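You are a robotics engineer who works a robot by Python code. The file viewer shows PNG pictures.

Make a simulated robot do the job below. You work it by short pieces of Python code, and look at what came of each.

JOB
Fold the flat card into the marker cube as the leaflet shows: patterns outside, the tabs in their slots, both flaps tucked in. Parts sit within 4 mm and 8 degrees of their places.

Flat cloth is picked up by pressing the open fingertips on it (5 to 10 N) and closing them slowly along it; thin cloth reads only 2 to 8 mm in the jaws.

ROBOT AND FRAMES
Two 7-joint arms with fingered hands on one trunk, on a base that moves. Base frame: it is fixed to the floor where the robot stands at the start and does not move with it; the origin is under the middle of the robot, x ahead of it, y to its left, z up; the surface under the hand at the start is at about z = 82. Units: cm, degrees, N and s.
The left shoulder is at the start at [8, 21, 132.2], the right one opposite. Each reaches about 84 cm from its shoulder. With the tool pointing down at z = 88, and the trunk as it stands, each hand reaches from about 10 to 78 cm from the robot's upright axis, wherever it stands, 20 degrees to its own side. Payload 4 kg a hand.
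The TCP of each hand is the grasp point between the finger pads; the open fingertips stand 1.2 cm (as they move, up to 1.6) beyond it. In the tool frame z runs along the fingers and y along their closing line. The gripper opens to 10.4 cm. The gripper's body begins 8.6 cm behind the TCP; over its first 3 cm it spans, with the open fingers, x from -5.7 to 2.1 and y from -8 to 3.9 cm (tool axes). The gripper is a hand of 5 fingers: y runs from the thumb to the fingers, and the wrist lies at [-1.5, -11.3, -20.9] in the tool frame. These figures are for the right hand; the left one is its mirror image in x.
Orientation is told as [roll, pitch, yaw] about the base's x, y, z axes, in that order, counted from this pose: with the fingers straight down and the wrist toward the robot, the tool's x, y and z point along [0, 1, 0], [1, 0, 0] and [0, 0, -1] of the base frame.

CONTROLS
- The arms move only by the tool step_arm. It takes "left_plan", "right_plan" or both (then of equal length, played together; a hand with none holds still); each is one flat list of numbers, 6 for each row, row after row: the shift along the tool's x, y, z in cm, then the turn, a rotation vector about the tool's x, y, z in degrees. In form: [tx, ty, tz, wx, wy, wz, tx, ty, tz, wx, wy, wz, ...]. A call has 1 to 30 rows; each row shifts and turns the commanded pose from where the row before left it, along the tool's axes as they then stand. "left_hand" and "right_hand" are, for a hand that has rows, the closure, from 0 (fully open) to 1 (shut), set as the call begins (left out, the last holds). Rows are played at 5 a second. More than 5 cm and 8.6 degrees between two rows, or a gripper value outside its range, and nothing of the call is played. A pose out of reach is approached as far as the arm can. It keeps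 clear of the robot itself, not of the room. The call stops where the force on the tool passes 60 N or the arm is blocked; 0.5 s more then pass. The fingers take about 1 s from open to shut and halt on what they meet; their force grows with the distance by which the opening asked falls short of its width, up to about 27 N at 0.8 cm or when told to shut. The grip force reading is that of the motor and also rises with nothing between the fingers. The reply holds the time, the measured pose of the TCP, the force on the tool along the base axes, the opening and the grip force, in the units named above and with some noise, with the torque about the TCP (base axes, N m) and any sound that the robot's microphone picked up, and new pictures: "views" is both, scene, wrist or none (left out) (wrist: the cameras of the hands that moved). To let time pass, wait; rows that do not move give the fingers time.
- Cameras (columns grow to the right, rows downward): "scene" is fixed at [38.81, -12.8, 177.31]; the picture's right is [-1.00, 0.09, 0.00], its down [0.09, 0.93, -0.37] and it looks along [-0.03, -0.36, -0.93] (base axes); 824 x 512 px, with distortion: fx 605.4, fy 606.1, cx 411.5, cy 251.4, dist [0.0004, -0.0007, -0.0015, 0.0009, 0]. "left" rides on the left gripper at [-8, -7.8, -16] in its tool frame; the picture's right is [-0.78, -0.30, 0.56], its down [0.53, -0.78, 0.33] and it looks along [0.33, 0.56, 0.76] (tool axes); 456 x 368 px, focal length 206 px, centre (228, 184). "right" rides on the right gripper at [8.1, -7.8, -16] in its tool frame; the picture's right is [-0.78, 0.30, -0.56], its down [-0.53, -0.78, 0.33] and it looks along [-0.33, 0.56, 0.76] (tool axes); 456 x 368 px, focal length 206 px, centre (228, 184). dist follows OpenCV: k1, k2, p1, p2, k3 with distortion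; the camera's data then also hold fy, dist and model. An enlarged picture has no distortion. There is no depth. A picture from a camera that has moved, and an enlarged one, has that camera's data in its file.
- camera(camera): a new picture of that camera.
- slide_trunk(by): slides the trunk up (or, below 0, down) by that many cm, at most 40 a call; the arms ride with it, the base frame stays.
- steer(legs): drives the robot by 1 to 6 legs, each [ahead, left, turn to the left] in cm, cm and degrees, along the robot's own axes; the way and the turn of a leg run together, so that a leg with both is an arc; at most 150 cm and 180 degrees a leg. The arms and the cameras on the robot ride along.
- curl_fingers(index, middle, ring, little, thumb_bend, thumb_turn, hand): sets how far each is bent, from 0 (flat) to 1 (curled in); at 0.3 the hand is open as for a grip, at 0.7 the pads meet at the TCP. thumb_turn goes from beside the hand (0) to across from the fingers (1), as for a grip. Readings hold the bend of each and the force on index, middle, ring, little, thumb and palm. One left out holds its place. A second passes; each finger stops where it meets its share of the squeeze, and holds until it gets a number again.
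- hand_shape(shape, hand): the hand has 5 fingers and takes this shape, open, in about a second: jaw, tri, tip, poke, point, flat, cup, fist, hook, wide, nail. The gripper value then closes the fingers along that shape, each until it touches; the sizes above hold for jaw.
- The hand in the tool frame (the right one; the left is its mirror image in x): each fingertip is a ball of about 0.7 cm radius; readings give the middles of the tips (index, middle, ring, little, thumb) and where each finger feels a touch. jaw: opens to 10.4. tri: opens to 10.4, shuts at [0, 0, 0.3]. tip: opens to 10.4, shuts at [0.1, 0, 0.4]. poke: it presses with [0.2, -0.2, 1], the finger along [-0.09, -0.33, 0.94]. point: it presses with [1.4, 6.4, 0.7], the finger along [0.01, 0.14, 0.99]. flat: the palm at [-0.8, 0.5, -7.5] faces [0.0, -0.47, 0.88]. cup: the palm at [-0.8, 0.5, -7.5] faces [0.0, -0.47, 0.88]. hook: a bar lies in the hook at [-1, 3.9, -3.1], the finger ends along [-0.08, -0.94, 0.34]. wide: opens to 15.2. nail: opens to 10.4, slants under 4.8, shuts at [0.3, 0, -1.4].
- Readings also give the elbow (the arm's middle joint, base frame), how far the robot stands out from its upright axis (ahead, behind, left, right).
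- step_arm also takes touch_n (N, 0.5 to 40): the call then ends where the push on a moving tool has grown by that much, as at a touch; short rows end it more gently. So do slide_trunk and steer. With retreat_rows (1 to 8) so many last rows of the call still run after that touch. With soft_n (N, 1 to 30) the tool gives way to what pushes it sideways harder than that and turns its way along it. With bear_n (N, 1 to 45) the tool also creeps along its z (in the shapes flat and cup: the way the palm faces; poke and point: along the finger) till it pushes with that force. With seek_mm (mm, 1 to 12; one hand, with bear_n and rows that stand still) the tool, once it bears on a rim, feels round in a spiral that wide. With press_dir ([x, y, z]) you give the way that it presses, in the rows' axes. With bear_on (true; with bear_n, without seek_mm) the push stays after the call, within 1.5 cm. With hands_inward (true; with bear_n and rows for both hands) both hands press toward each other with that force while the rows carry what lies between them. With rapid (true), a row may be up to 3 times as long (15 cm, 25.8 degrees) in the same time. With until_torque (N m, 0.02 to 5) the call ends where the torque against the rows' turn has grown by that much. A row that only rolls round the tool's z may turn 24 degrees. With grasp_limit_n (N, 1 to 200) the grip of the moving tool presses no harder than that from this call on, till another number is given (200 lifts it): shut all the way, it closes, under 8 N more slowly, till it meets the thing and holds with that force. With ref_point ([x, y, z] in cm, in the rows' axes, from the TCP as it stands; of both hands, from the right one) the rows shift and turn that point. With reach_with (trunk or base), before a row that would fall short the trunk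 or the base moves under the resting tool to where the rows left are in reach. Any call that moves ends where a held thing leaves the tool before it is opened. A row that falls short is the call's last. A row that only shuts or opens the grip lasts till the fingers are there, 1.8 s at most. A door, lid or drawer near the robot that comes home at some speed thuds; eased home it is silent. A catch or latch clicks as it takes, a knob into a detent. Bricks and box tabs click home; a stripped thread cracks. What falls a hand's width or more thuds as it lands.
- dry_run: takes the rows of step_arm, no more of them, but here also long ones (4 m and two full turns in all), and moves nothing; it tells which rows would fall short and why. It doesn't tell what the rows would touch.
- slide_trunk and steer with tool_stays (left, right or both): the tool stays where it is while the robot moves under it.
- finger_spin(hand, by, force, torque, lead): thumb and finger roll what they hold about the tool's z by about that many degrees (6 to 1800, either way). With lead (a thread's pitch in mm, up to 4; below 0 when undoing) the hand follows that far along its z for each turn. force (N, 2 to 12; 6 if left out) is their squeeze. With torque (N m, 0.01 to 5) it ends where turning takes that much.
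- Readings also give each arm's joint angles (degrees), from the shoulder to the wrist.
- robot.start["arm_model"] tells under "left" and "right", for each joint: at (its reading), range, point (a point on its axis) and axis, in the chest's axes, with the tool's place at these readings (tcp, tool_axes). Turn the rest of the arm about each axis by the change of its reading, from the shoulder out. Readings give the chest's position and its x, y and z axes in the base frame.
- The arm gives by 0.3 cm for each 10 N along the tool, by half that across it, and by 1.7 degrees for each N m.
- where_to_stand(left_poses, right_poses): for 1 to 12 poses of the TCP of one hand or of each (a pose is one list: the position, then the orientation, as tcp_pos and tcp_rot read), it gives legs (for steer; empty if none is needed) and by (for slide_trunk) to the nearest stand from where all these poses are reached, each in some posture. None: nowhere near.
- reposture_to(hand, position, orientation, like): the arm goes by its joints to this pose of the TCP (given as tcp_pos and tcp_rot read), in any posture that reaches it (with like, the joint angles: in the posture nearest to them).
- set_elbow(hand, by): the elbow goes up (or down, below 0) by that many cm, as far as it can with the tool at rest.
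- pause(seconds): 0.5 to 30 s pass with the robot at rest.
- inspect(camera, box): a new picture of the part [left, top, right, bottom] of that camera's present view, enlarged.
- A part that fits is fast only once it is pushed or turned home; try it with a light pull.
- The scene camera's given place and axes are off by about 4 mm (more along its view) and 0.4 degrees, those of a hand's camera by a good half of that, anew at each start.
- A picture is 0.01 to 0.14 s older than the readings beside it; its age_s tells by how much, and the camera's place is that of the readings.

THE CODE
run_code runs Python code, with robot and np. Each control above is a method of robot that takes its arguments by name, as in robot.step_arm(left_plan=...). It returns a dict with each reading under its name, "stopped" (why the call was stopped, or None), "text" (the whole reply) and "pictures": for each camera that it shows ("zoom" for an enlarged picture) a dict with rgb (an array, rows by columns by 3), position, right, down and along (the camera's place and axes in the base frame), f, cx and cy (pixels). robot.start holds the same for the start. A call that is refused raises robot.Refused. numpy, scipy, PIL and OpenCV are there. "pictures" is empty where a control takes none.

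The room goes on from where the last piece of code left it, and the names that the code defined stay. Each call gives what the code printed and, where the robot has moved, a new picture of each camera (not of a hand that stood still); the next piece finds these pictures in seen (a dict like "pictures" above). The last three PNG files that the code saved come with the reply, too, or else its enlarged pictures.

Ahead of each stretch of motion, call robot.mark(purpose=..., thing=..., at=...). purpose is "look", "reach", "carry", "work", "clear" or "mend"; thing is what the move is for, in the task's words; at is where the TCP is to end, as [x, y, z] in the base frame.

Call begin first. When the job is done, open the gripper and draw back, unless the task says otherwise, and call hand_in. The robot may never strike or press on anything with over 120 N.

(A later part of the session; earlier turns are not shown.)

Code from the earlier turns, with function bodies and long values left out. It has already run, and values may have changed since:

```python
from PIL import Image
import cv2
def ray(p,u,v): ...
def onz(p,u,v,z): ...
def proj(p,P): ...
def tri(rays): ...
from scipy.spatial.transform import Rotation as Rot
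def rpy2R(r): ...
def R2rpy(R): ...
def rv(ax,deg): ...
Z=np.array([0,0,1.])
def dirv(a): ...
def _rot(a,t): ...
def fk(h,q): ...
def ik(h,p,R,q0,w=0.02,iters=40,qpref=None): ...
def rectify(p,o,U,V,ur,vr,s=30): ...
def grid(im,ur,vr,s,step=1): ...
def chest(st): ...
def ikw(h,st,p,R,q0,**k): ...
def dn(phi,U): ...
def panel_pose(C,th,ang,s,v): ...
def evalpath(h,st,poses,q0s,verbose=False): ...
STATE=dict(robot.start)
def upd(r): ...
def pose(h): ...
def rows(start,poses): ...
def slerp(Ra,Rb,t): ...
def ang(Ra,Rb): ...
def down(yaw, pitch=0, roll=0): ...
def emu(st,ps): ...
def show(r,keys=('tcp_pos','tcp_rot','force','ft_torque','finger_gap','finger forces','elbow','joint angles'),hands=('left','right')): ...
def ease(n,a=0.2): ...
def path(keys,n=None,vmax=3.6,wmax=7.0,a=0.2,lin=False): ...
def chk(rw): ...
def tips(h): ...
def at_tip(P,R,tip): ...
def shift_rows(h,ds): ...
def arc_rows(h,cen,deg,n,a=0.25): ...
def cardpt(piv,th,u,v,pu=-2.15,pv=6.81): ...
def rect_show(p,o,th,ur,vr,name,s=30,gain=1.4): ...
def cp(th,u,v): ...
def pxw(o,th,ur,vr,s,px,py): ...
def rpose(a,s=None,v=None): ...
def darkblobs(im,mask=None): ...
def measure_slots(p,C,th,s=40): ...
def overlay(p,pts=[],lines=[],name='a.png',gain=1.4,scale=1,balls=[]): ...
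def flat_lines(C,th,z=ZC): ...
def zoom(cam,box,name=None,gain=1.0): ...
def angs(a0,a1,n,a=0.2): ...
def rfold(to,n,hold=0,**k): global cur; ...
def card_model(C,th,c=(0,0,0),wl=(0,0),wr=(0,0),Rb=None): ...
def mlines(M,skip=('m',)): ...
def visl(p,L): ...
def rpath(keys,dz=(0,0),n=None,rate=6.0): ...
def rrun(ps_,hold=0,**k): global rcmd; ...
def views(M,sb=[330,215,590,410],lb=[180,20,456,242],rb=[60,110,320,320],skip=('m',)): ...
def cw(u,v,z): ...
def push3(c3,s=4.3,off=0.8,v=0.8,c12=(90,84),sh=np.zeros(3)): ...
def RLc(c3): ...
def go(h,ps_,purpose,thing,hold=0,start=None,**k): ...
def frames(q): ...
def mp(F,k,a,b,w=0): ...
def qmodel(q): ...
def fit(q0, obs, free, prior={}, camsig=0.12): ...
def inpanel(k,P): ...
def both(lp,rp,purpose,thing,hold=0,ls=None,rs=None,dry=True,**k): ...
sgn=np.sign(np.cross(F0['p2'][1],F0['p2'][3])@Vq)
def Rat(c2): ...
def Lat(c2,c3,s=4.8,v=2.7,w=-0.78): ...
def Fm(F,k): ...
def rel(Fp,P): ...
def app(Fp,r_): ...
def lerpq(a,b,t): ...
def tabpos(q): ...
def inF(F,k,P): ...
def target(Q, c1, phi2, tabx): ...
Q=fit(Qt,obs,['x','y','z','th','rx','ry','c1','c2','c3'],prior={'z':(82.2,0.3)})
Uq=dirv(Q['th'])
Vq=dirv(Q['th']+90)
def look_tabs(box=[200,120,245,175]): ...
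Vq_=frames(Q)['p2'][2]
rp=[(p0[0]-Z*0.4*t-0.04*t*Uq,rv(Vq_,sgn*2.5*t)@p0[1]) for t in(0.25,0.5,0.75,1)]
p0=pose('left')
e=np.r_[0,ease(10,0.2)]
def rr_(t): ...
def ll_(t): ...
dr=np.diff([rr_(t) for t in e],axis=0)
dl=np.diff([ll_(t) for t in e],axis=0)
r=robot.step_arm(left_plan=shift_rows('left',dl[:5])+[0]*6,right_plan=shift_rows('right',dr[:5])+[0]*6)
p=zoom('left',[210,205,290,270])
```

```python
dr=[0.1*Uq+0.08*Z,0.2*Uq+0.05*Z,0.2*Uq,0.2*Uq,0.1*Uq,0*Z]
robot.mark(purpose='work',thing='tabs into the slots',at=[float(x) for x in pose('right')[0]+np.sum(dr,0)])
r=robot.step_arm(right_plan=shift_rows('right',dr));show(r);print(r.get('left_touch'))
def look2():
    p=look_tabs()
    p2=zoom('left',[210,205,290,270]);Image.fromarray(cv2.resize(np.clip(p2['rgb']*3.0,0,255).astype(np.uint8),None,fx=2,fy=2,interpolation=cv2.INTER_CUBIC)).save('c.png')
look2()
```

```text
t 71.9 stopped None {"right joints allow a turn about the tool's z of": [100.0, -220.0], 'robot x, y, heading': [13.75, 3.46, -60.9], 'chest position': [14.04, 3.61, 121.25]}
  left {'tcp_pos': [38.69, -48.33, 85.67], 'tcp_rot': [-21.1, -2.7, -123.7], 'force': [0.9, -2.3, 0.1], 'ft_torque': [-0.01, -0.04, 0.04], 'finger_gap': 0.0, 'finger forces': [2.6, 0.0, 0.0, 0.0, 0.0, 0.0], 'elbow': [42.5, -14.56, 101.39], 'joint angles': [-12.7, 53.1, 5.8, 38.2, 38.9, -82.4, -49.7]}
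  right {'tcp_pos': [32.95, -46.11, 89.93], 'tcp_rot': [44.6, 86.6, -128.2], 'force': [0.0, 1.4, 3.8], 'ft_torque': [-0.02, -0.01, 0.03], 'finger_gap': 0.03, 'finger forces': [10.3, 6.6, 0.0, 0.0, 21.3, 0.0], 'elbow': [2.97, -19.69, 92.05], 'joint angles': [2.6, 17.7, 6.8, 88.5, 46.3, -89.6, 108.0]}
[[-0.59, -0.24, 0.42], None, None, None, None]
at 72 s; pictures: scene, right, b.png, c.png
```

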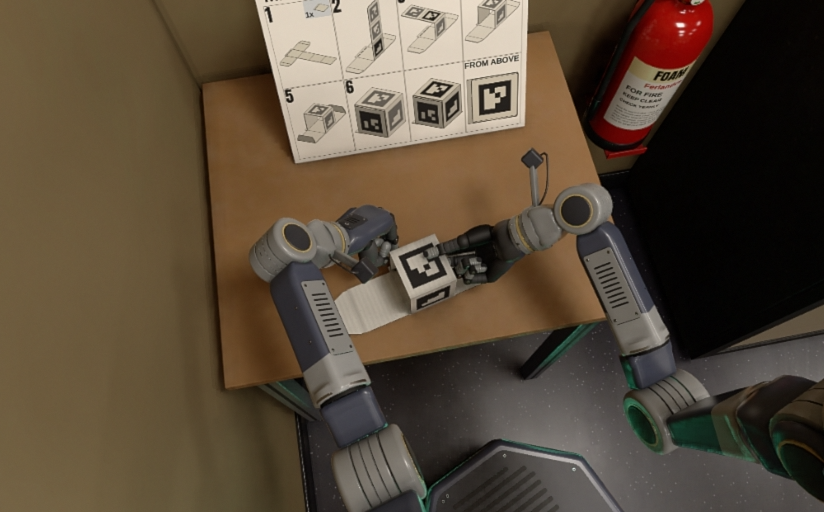

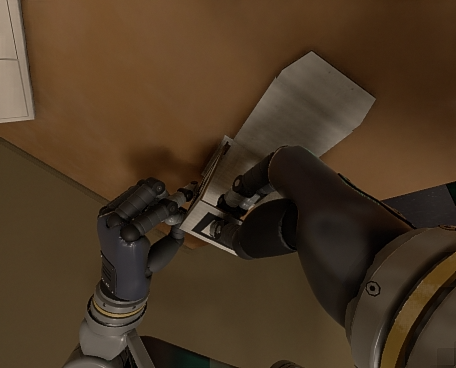

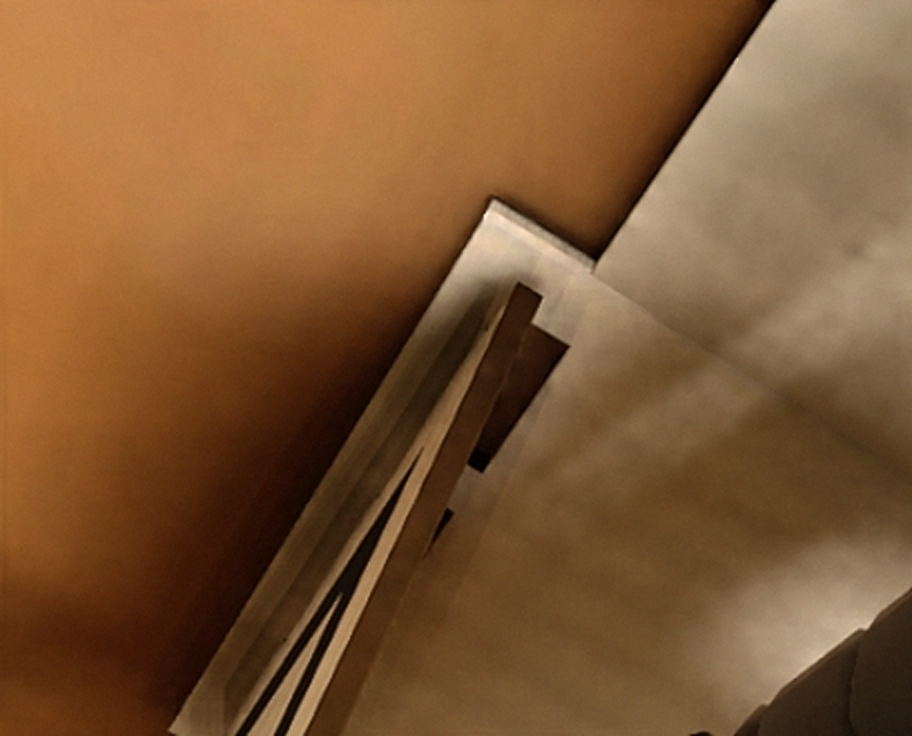

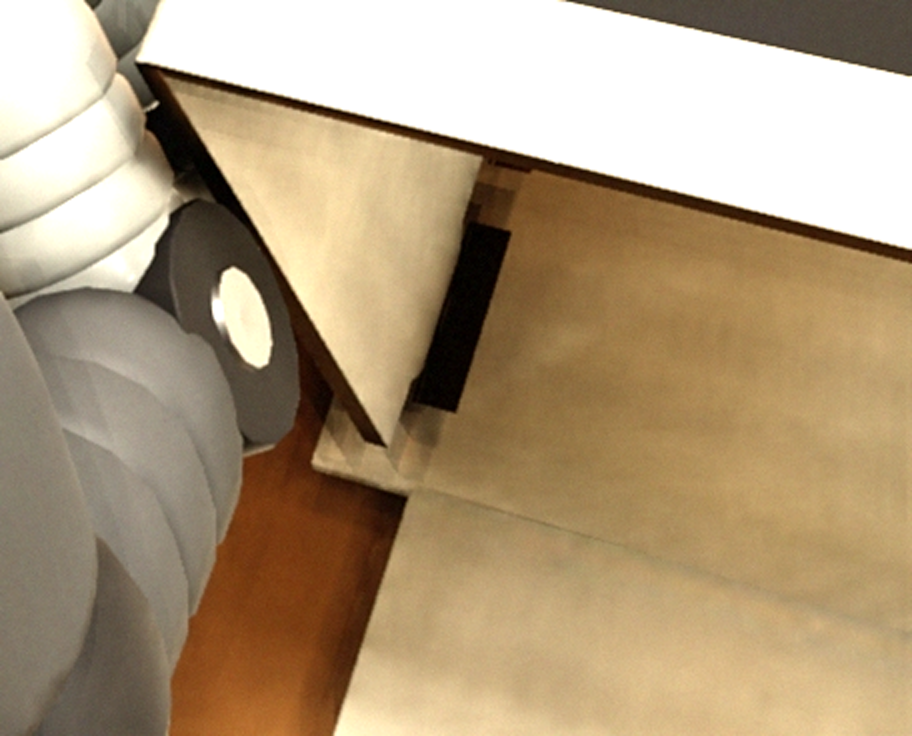

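```python
pa,pb,pc=views(None,sb=[330,215,500,340],lb=[200,110,400,290],rb=[160,110,280,260])
```

```text
at 72 s; pictures: a.png, b.png, c.png
```

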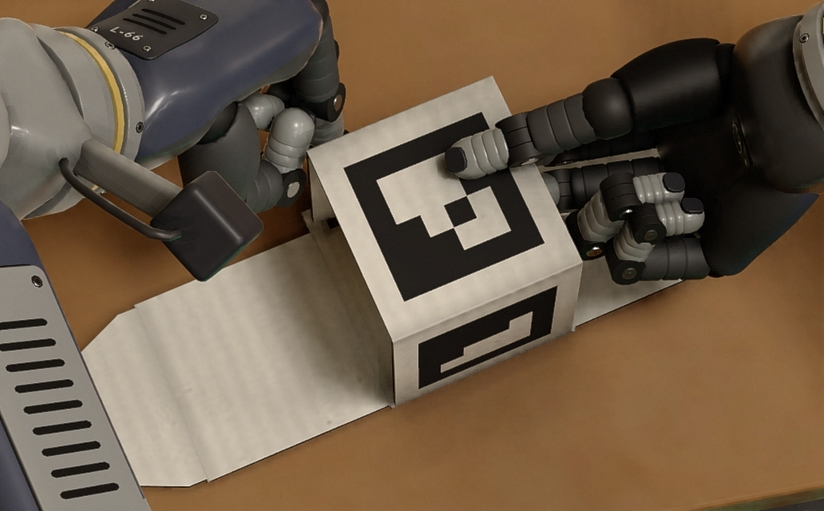

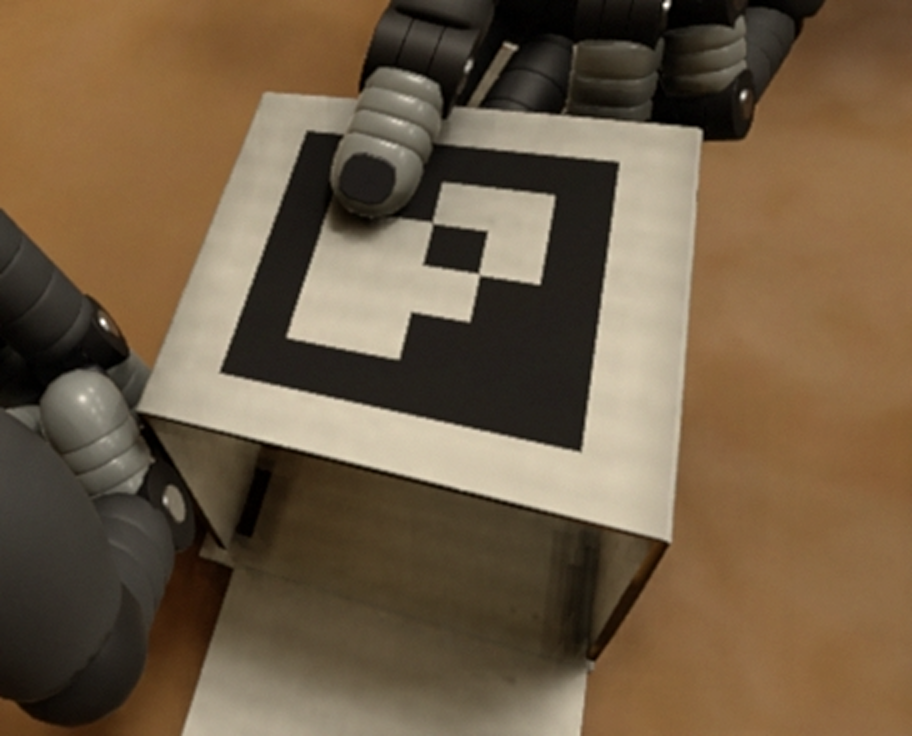

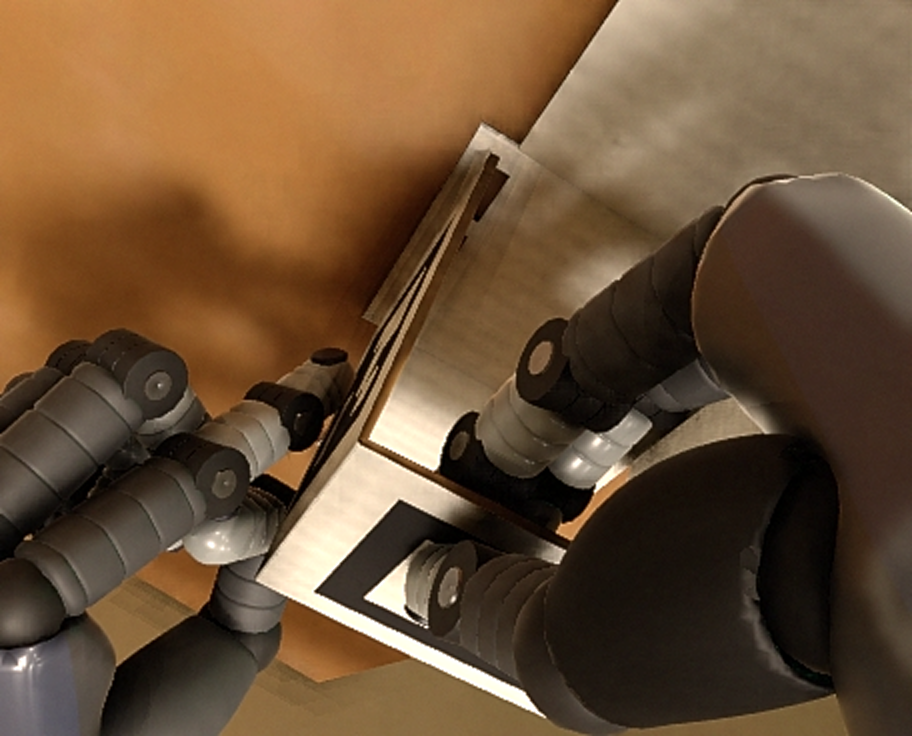

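```python
obs=[(pa,1,[('p2',-0.1,-3.82,-.1,582,261),('p2',-0.1,3.82,-.1,393,340),('p2',8.1,-3.82,-.1,492,76),('p2',8.1,3.82,-.1,307,149),('wl',7.8,-3.95,.1,209,481),('wl',7.8,3.95,.1,135,305),('p2',1.2,2.8,-.1,405,301),('p2',1.2,-2.8,-.1,544,244),('p2',6.8,2.8,-.1,344,168),('p2',6.8,-2.8,-.1,481,112),('p1',-0.1,3.82,-.1,395,406)]),
(pb,2,[('p2',8.1,-3.82,-.1,264,93),('p2',-.1,3.82,-.1,671,542),('p2',8.1,3.82,-.1,137,411),('p2',-.1,-3.82,-.1,700,128),('p2',6.8,-2.8,-.1,307,130),('p2',1.2,-2.8,-.1,619,162),('p2',1.2,2.8,-.1,582,451),('p2',6.8,2.8,-.1,221,372),('p1',0,3.82,0,591,660),('p3',7.88,3.82,0,222,546),('b',4.95,4.08,0,200,555)]),
(pc,2,[('b',4.95,-4.08,.1,481,125),('b',4.95,4.08,.1,363,316),('p2',8.1,-3.82,-.1,359,442),('p2',8.1,3.82,-.1,256,579),('b',3.79,-3.3,.1,509,175),('p2',6.8,-2.8,-.1,399,500),('p2',6.8,2.8,-.1,315,591),('p3',7.88,-3.82,-.1,491,153),('p3',7.88,-3.82,.1,500,158)])]
Q=fit(dict(Q,c1=90,c2=88,c3=90,th=-70),obs,['x','y','z','th','rx','ry','c1','c2','c3'],prior={'z':(82.2,0.3)})
F=frames(Q);print('tip',inpanel('p3',tips('left')[0]),'rtcp',inpanel('p2',pose('right')[0]),'tab',tabpos(Q),np.degrees(Rot.from_matrix(rel(Fm(F,'p2'),pose('right'))[1]).as_rotvec()))
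p0=pose('left');print('thumb pt',inF(F,'p3',p0[0]+p0[1]@np.array([-0.88,-2.31,-2.28])),inF(F,'p3',tips('left')[4]),STATE['left_fingertips'][0])
```

```text
{'x': 34.32, 'y': -44.45, 'z': 82.15, 'th': -71.72, 'rx': -0.08, 'ry': 0.69, 'c1': 90.69, 'c2': 87.86, 'c3': 89.62}
res [0.04, 0.06, 0.07, 0.03, 0.03, 0.03, 0.05, 0.09, 0.05, 0.05, 0.06, 0.02, 0.03, 0.08, 0.09, 0.09, 0.03, 0.06, 0.03, 0.03, 0.03, 0.02, 0.01, 0.01, 0.08, 0.07, 0.05, 0.05, 0.02, 0.04, 0.04] cam [ 0.06  0.14 -0.03  0.05  0.05 -0.09 -0.11 -0.24  0.14]
tip [ 4.78  2.72 -0.53] rtcp [ 4.94 -1.83  0.33] tab [ 4.35 -0.    0.09] [-2.63 11.06 -1.39]
thumb pt [2.28 4.83 0.68] [ 0.62  3.82 -1.32] [-0.24, 0.01, 0.24]
at 72 s; pictures: none, as the robot has not moved
```

```python
Uq=dirv(Q['th']);Vq=dirv(Q['th']+90);p0=pose('right');l0=pose('left')
ts=[0.3,0.65,1,1,1,1]
rp=[(p0[0]+0.05*t*Z,rv(Vq,-sgn*10*t)@p0[1]) for t in ts]
lp=[(l0[0]-Uq*d,l0[1]) for d in(0,0,0.04,0.1,0.16,0.2)]
r=both(lp,rp,'work','tabs into the slots',hold=2)
look2()
```

```text
(8, np.float64(0.06), np.float64(0.0)) (8, np.float64(0.02), np.float64(3.5))
t 73.7 stopped None {"left joints allow a turn about the tool's z of": [20.0, -130.0], "right joints allow a turn about the tool's z of": [120.0, -200.0], 'robot x, y, heading': [13.74, 3.46, -60.9], 'chest position': [14.04, 3.6, 121.25]}
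  left {'tcp_pos': [38.82, -48.31, 85.77], 'tcp_rot': [-21.1, -2.7, -123.7], 'force': [0.0, -0.8, -0.5], 'ft_torque': [0.01, -0.02, -0.02], 'finger_gap': 0.0, 'finger forces': [0.4, 0.1, 0.0, 0.0, 0.1, 0.0], 'elbow': [42.37, -14.82, 101.52], 'joint angles': [-12.7, 52.8, 5.8, 38.8, 38.9, -82.7, -49.5]}
  right {'tcp_pos': [32.86, -46.12, 90.03], 'tcp_rot': [86.2, 78.3, -86.9], 'force': [0.4, 0.3, -0.6], 'ft_torque': [0.04, -0.01, 0.03], 'finger_gap': 0.03, 'finger forces': [12.9, 5.1, 0.1, 0.1, 18.4, 0.0], 'elbow': [1.97, -17.44, 91.52], 'joint angles': [2.2, 13.4, 6.9, 91.5, 46.9, -82.2, 100.2]}
  L err [ 0.19 -0.17  0.1 ] R err [-0.09 -0.01  0.05] [[-0.7, -0.29, 0.51], None, None, None, None] [0.2, -0.28, 0.26] [0.11, 0.59, 0.24]
at 74 s; pictures: scene, right, b.png, c.png
```

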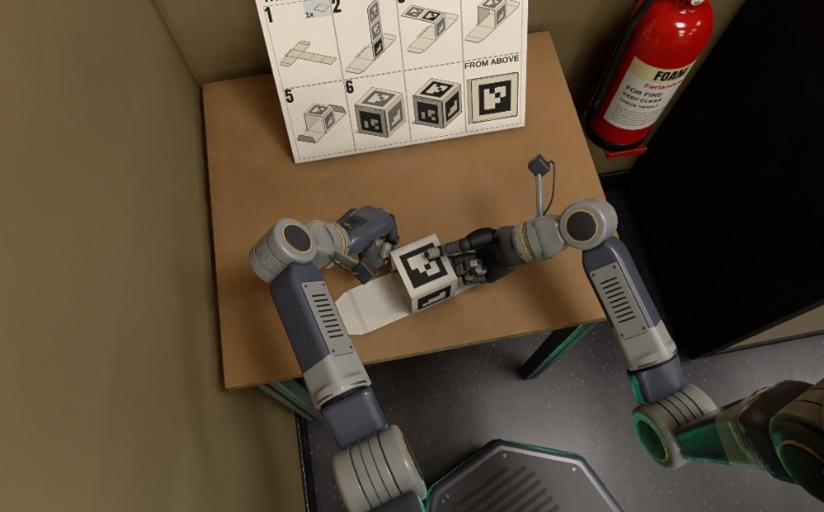

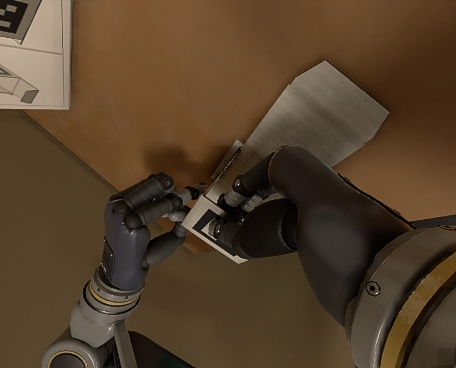

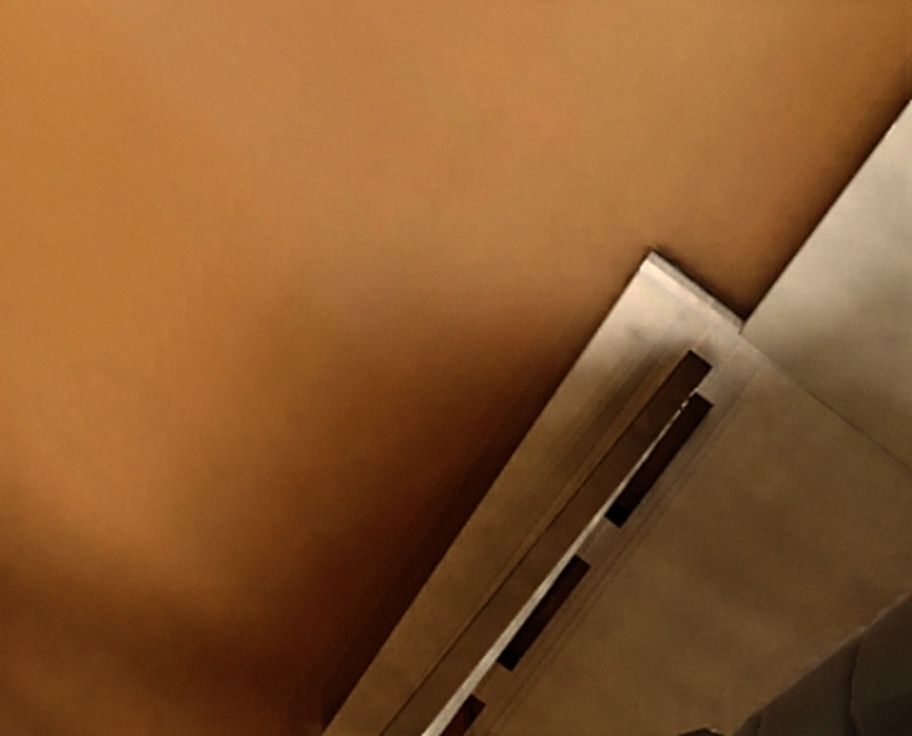

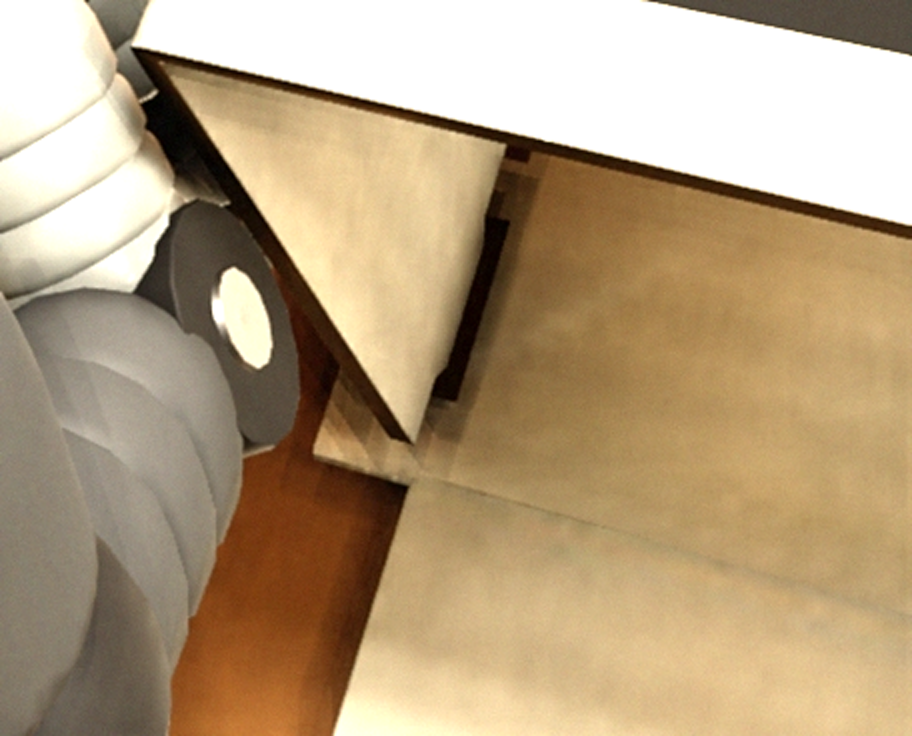

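```python
p0=pose('right')
rp=[(p0[0]-0.5*t*Z,rv(Vq,sgn*6*t)@p0[1]) for t in(0.2,0.4,0.6,0.8,1)]
r=go('right',rp,'work','tabs into the slots',hold=2)
print([l for l in r['text'].split('\n') if not l.startswith(('left','right'))])
look2()
```

```text
t 75.6 stopped None {"right joints allow a turn about the tool's z of": [110.0, -70.0], 'robot x, y, heading': [13.74, 3.46, -60.9], 'chest position': [13.98, 3.66, 121.25]}
  left {'tcp_pos': [38.8, -48.29, 85.79], 'tcp_rot': [-21.1, -2.7, -123.7], 'force': [0.9, -0.2, -0.1], 'ft_torque': [0.0, -0.02, -0.01], 'finger_gap': 0.0, 'finger forces': [1.1, 0.0, 0.0, 0.0, 0.0, 0.1], 'elbow': [42.51, -14.71, 101.74], 'joint angles': [-12.7, 52.9, 5.8, 38.5, 38.9, -82.6, -49.6]}
  right {'tcp_pos': [32.85, -46.1, 89.79], 'tcp_rot': [78.4, 83.5, -94.5], 'force': [-1.6, 0.3, 9.1], 'ft_torque': [-0.02, -0.07, 0.0], 'finger_gap': 0.03, 'finger forces': [9.5, 5.3, 0.0, 0.0, 22.6, 0.0], 'elbow': [2.53, -18.83, 91.85], 'joint angles': [2.5, 15.9, 7.0, 89.1, 46.9, -86.1, 104.2]}
  aim [ 32.86 -46.12  89.53] rot err 0.87 tip [ 33.14 -46.62  89.62] [0.53, 0.22, 0.23] [-1.99, 0.46, 9.05] [[0.58, -0.22, 0.27], [-0.83, -0.31, 0.19], None, None, [0.23, -0.47, 0.35]]
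['t: 75.6', 'trunk travel left (down, up): [-58.8, 25.2]', 'robot x, y, heading: [13.74, 3.46, -60.9]', 'stands out: [66.4, 27.0, 28.7, 31.6]', 'chest position: [13.98, 3.66, 121.25]', 'chest axes: [[0.4867, -0.8736, -0.002], [0.8736, 0.4867, 0.0006], [0.0005, -0.002, 1.0]]']
at 76 s; pictures: scene, right, b.png, c.png
```

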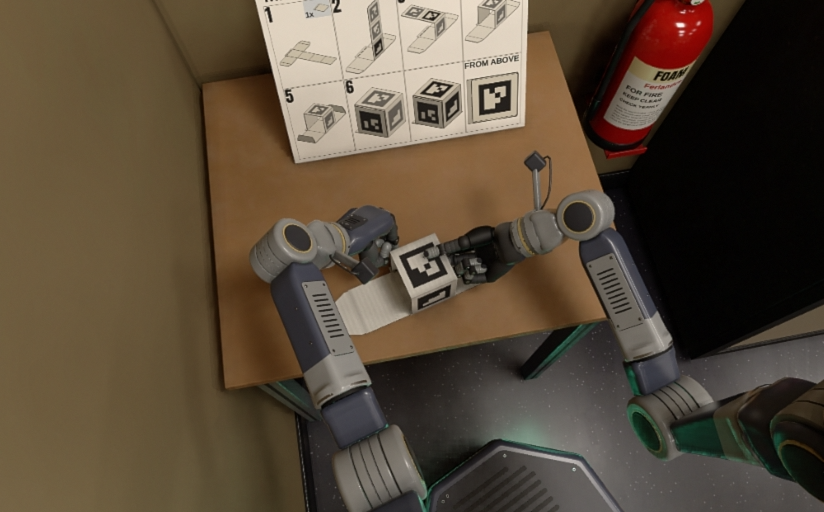

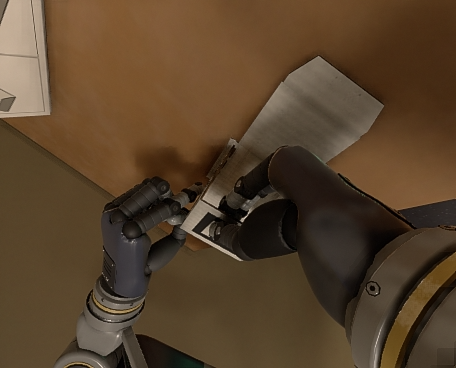

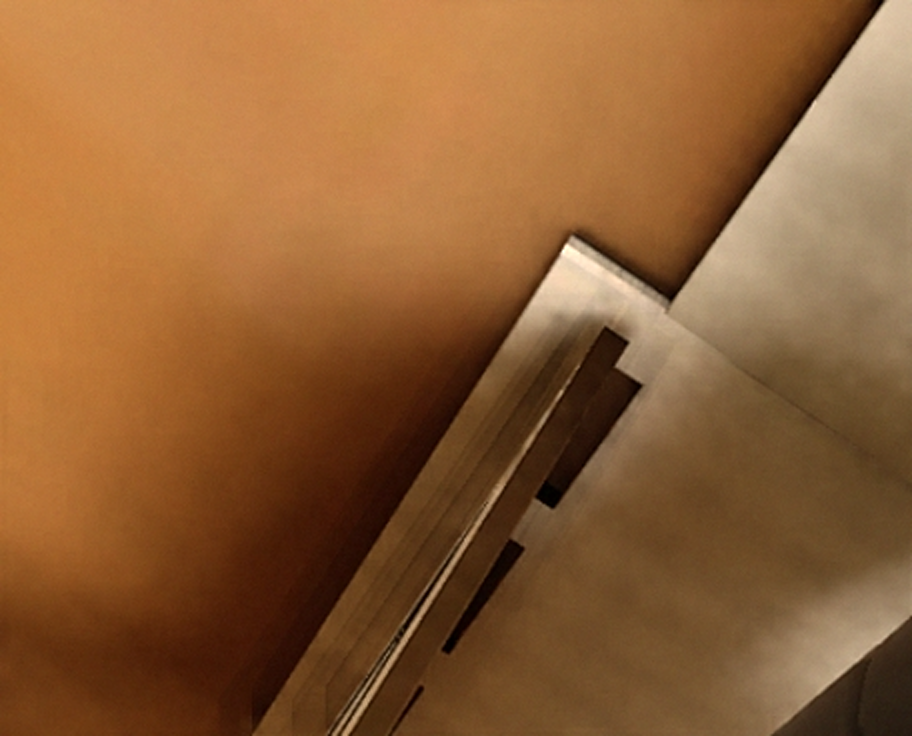

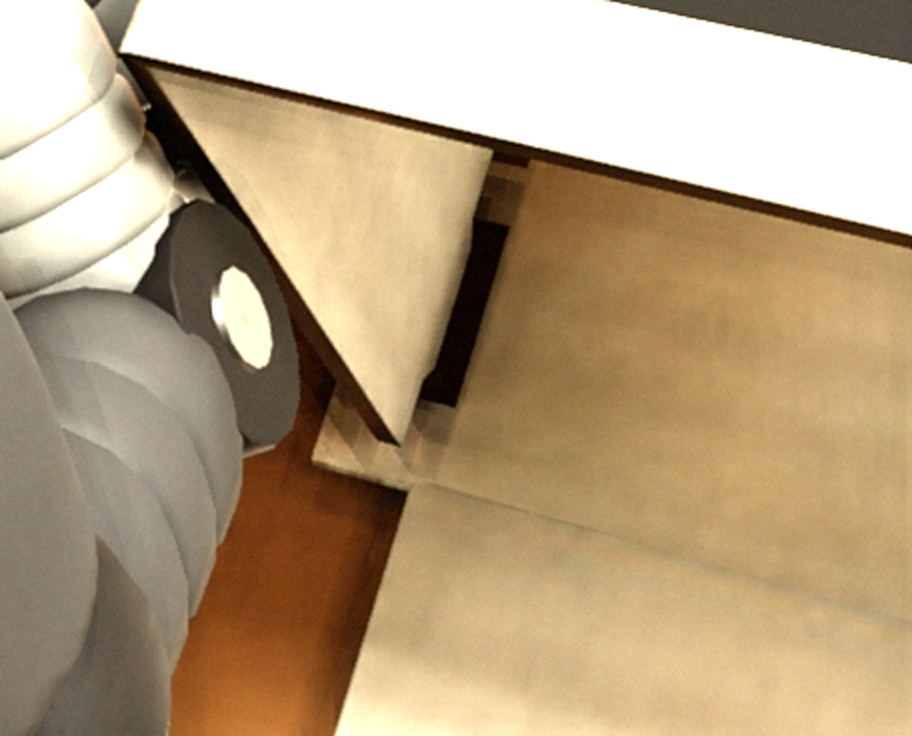

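```python
p0=pose('right');l0=pose('left')
rp=[(p0[0]+0.22*t*Z,rv(Vq,-sgn*6*t)@p0[1]) for t in (0.0,0.3,0.6,0.85,1,1)]
lp=[(l0[0]-Uq*d,l0[1]) for d in(0.08,0.14,0.18,0.2,0.22,0.25)]
r=both(lp,rp,'work','tabs into the slots',hold=2)
print([l for l in r['text'].split('\n') if not l.startswith(('left','right'))])
look2()
```

```text
(8, np.float64(0.08), np.float64(0.0)) (8, np.float64(0.07), np.float64(1.8))
t 77.7 stopped None {"left joints allow a turn about the tool's z of": [20.0, -130.0], "right joints allow a turn about the tool's z of": [120.0, -190.0], 'robot x, y, heading': [13.74, 3.46, -60.9], 'chest position': [14.02, 3.63, 121.25]}
  left {'tcp_pos': [38.54, -47.93, 85.67], 'tcp_rot': [-21.1, -2.8, -123.7], 'force': [0.8, -2.6, 0.3], 'ft_torque': [0.0, 0.0, 0.03], 'finger_gap': 0.0, 'finger forces': [2.6, 0.0, 0.0, 0.0, 0.0, 0.0], 'elbow': [42.37, -14.26, 101.52], 'joint angles': [-12.8, 52.2, 5.8, 39.7, 38.9, -82.9, -49.4]}
  right {'tcp_pos': [32.8, -46.11, 89.86], 'tcp_rot': [88.9, 77.9, -84.1], 'force': [-1.2, 0.9, 6.0], 'ft_torque': [0.0, -0.04, 0.03], 'finger_gap': 0.03, 'finger forces': [11.6, 4.7, 0.0, 0.0, 22.1, 0.1], 'elbow': [2.09, -17.56, 91.48], 'joint angles': [2.1, 13.2, 7.0, 90.9, 47.5, -81.5, 99.3]}
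  L err [-0.18  0.12 -0.12] R err [-0.05 -0.01 -0.15] [[-0.61, -0.32, 0.42], None, None, None, None] [0.87, -2.48, -0.25] [-1.05, 0.71, 5.28]
['t: 77.7', 'trunk travel left (down, up): [-58.8, 25.2]', 'robot x, y, heading: [13.74, 3.46, -60.9]', 'stands out: [66.2, 27.0, 28.7, 31.4]', 'chest position: [14.02, 3.63, 121.25]', 'chest axes: [[0.4867, -0.8736, -0.0024], [0.8736, 0.4867, 0.0004], [0.0008, -0.0023, 1.0]]']
at 78 s; pictures: scene, right, b.png, c.png
```

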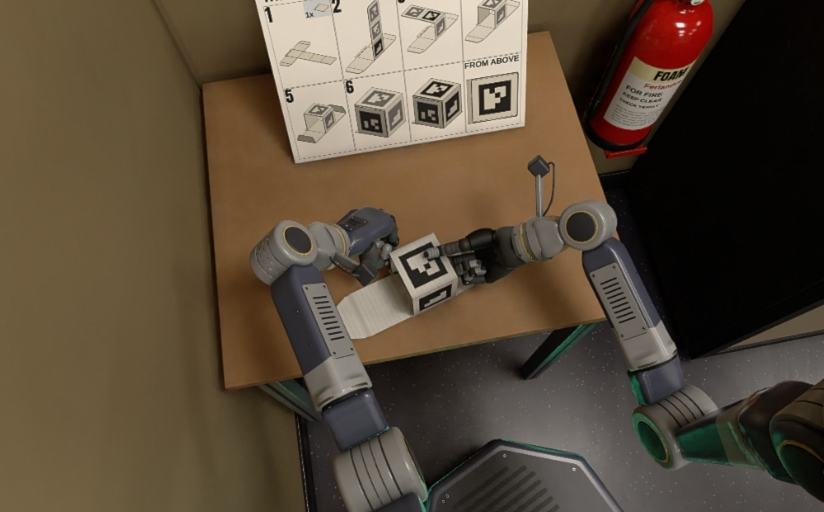

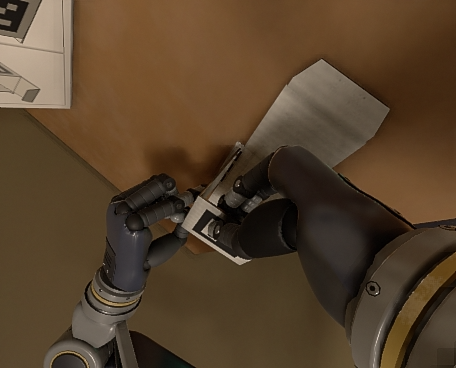

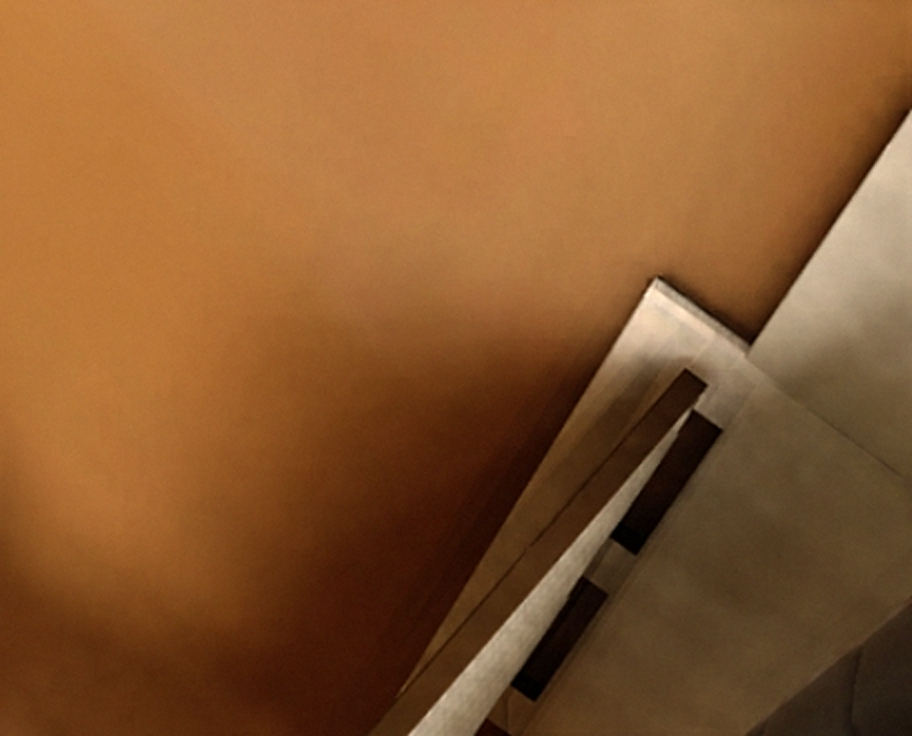

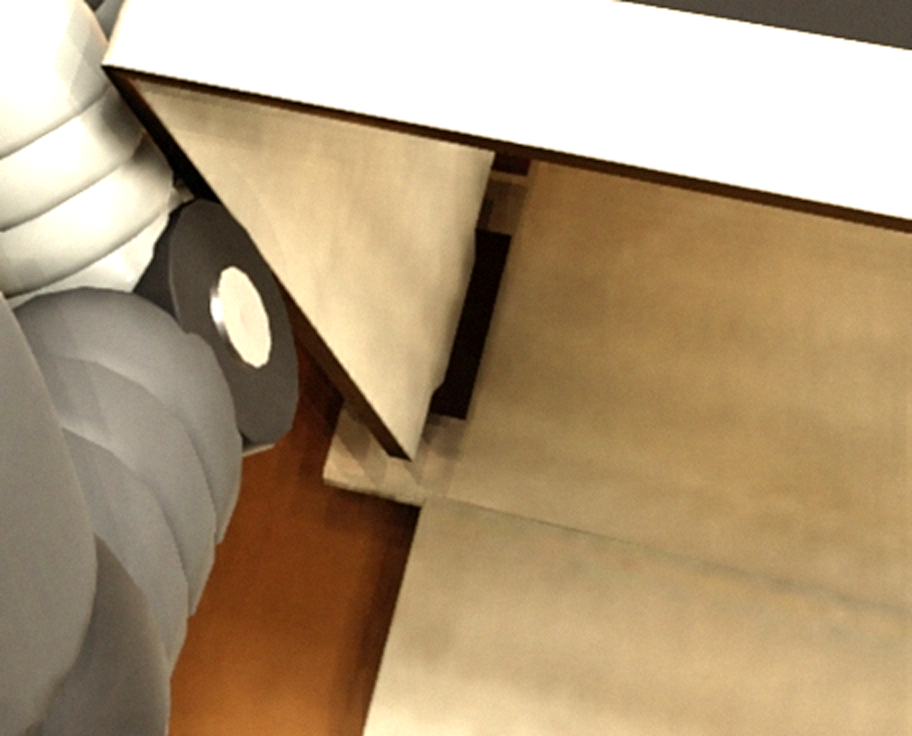

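```python
robot.mark(purpose='work',thing='tabs into the slots',at=[float(x) for x in pose('right')[0]+0.2*Z])
r=robot.step_arm(right_plan=shift_rows('right',[0.07*Z,0.07*Z,0.07*Z,0*Z,0*Z]));show(r)
look2()
```

```text
t 79.1 stopped None {"right joints allow a turn about the tool's z of": [120.0, -190.0], 'robot x, y, heading': [13.74, 3.46, -60.9], 'chest position': [14.04, 3.62, 121.25]}
  left {'tcp_pos': [38.63, -47.99, 85.69], 'tcp_rot': [-21.1, -2.7, -123.8], 'force': [0.4, 0.3, 0.2], 'ft_torque': [0.04, 0.01, -0.03], 'finger_gap': 0.0, 'finger forces': [0.4, 0.1, 0.1, 0.0, 0.0, 0.1], 'elbow': [42.26, -14.46, 101.19], 'joint angles': [-12.8, 52.0, 5.8, 39.9, 38.9, -83.0, -49.3]}
  right {'tcp_pos': [32.77, -45.99, 89.85], 'tcp_rot': [86.6, 78.1, -86.3], 'force': [-0.6, 0.2, 1.9], 'ft_torque': [0.11, -0.01, 0.0], 'finger_gap': 0.03, 'finger forces': [15.0, 4.0, 0.0, 0.0, 20.9, 0.0], 'elbow': [2.01, -17.66, 91.36], 'joint angles': [2.2, 13.6, 6.9, 91.0, 47.1, -82.1, 99.9]}
at 79 s; pictures: scene, b.png, c.png
```

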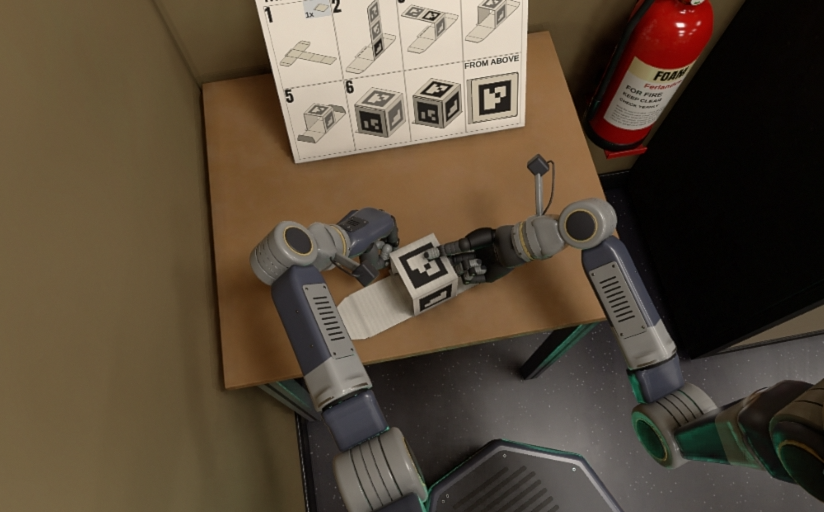

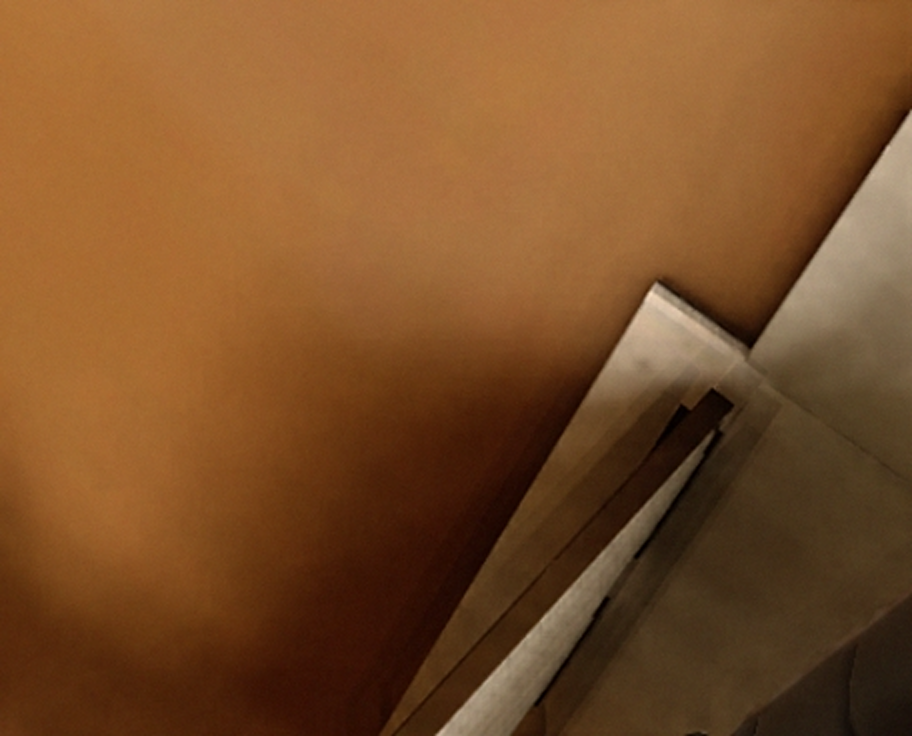

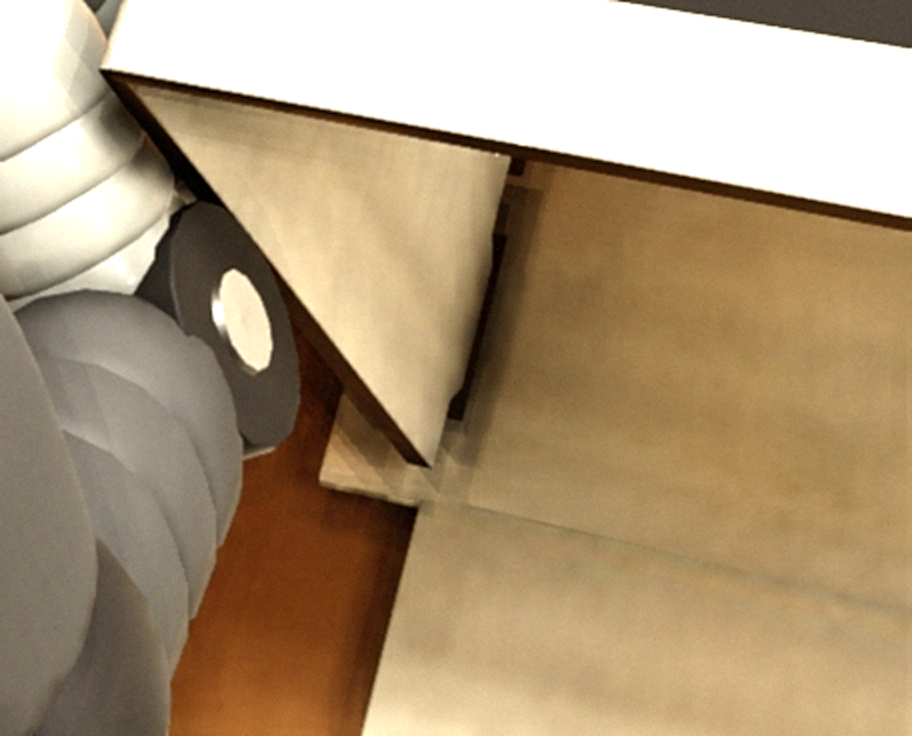

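```python
p0=pose('right')
rp=[(p0[0]-0.5*t*Z,rv(Vq,sgn*7*t)@p0[1]) for t in(0.2,0.4,0.6,0.8,1)]
r=go('right',rp,'work','tabs into the slots',hold=2)
print([l for l in r['text'].split('\n') if not l.startswith(('left','right'))])
look2()
```

```text
t 80.7 stopped None {"right joints allow a turn about the tool's z of": [110.0, -70.0], 'robot x, y, heading': [13.74, 3.46, -60.9], 'chest position': [14.04, 3.62, 121.25], 'heard': 'click, click, click'}
  left {'tcp_pos': [38.63, -48.02, 85.69], 'tcp_rot': [-21.2, -2.8, -123.7], 'force': [0.5, -1.3, -0.1], 'ft_torque': [0.0, 0.03, 0.01], 'finger_gap': 0.0, 'finger forces': [0.8, 0.1, 0.0, 0.0, 0.8, 0.0], 'elbow': [42.23, -14.38, 101.17], 'joint angles': [-12.8, 52.1, 5.9, 39.7, 39.0, -82.9, -49.4]}
  right {'tcp_pos': [32.98, -46.07, 89.64], 'tcp_rot': [72.4, 84.4, -100.3], 'force': [0.3, -1.2, 7.7], 'ft_torque': [0.03, -0.03, 0.02], 'finger_gap': 0.03, 'finger forces': [11.9, 4.4, 0.1, 0.1, 24.2, 0.0], 'elbow': [2.44, -18.98, 91.85], 'joint angles': [2.4, 16.4, 7.0, 88.8, 46.6, -86.8, 104.9]}
  aim [ 32.77 -45.99  89.35] rot err 0.49 tip [ 33.37 -46.86  89.4 ] [0.81, 0.31, 0.29] [0.09, -0.61, 8.03] [[0.81, -0.11, 0.29], [-0.77, -0.25, 0.22], None, None, [0.18, -0.5, 0.33]]
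['t: 80.7', 'trunk travel left (down, up): [-58.8, 25.2]', 'robot x, y, heading: [13.74, 3.46, -60.9]', 'stands out: [66.2, 27.0, 28.7, 31.5]', 'chest position: [14.04, 3.62, 121.25]', 'chest axes: [[0.4867, -0.8736, -0.0025], [0.8736, 0.4867, 0.0003], [0.0009, -0.0023, 1.0]]', 'heard: click, click, click']
at 81 s; pictures: scene, right, b.png, c.png
```

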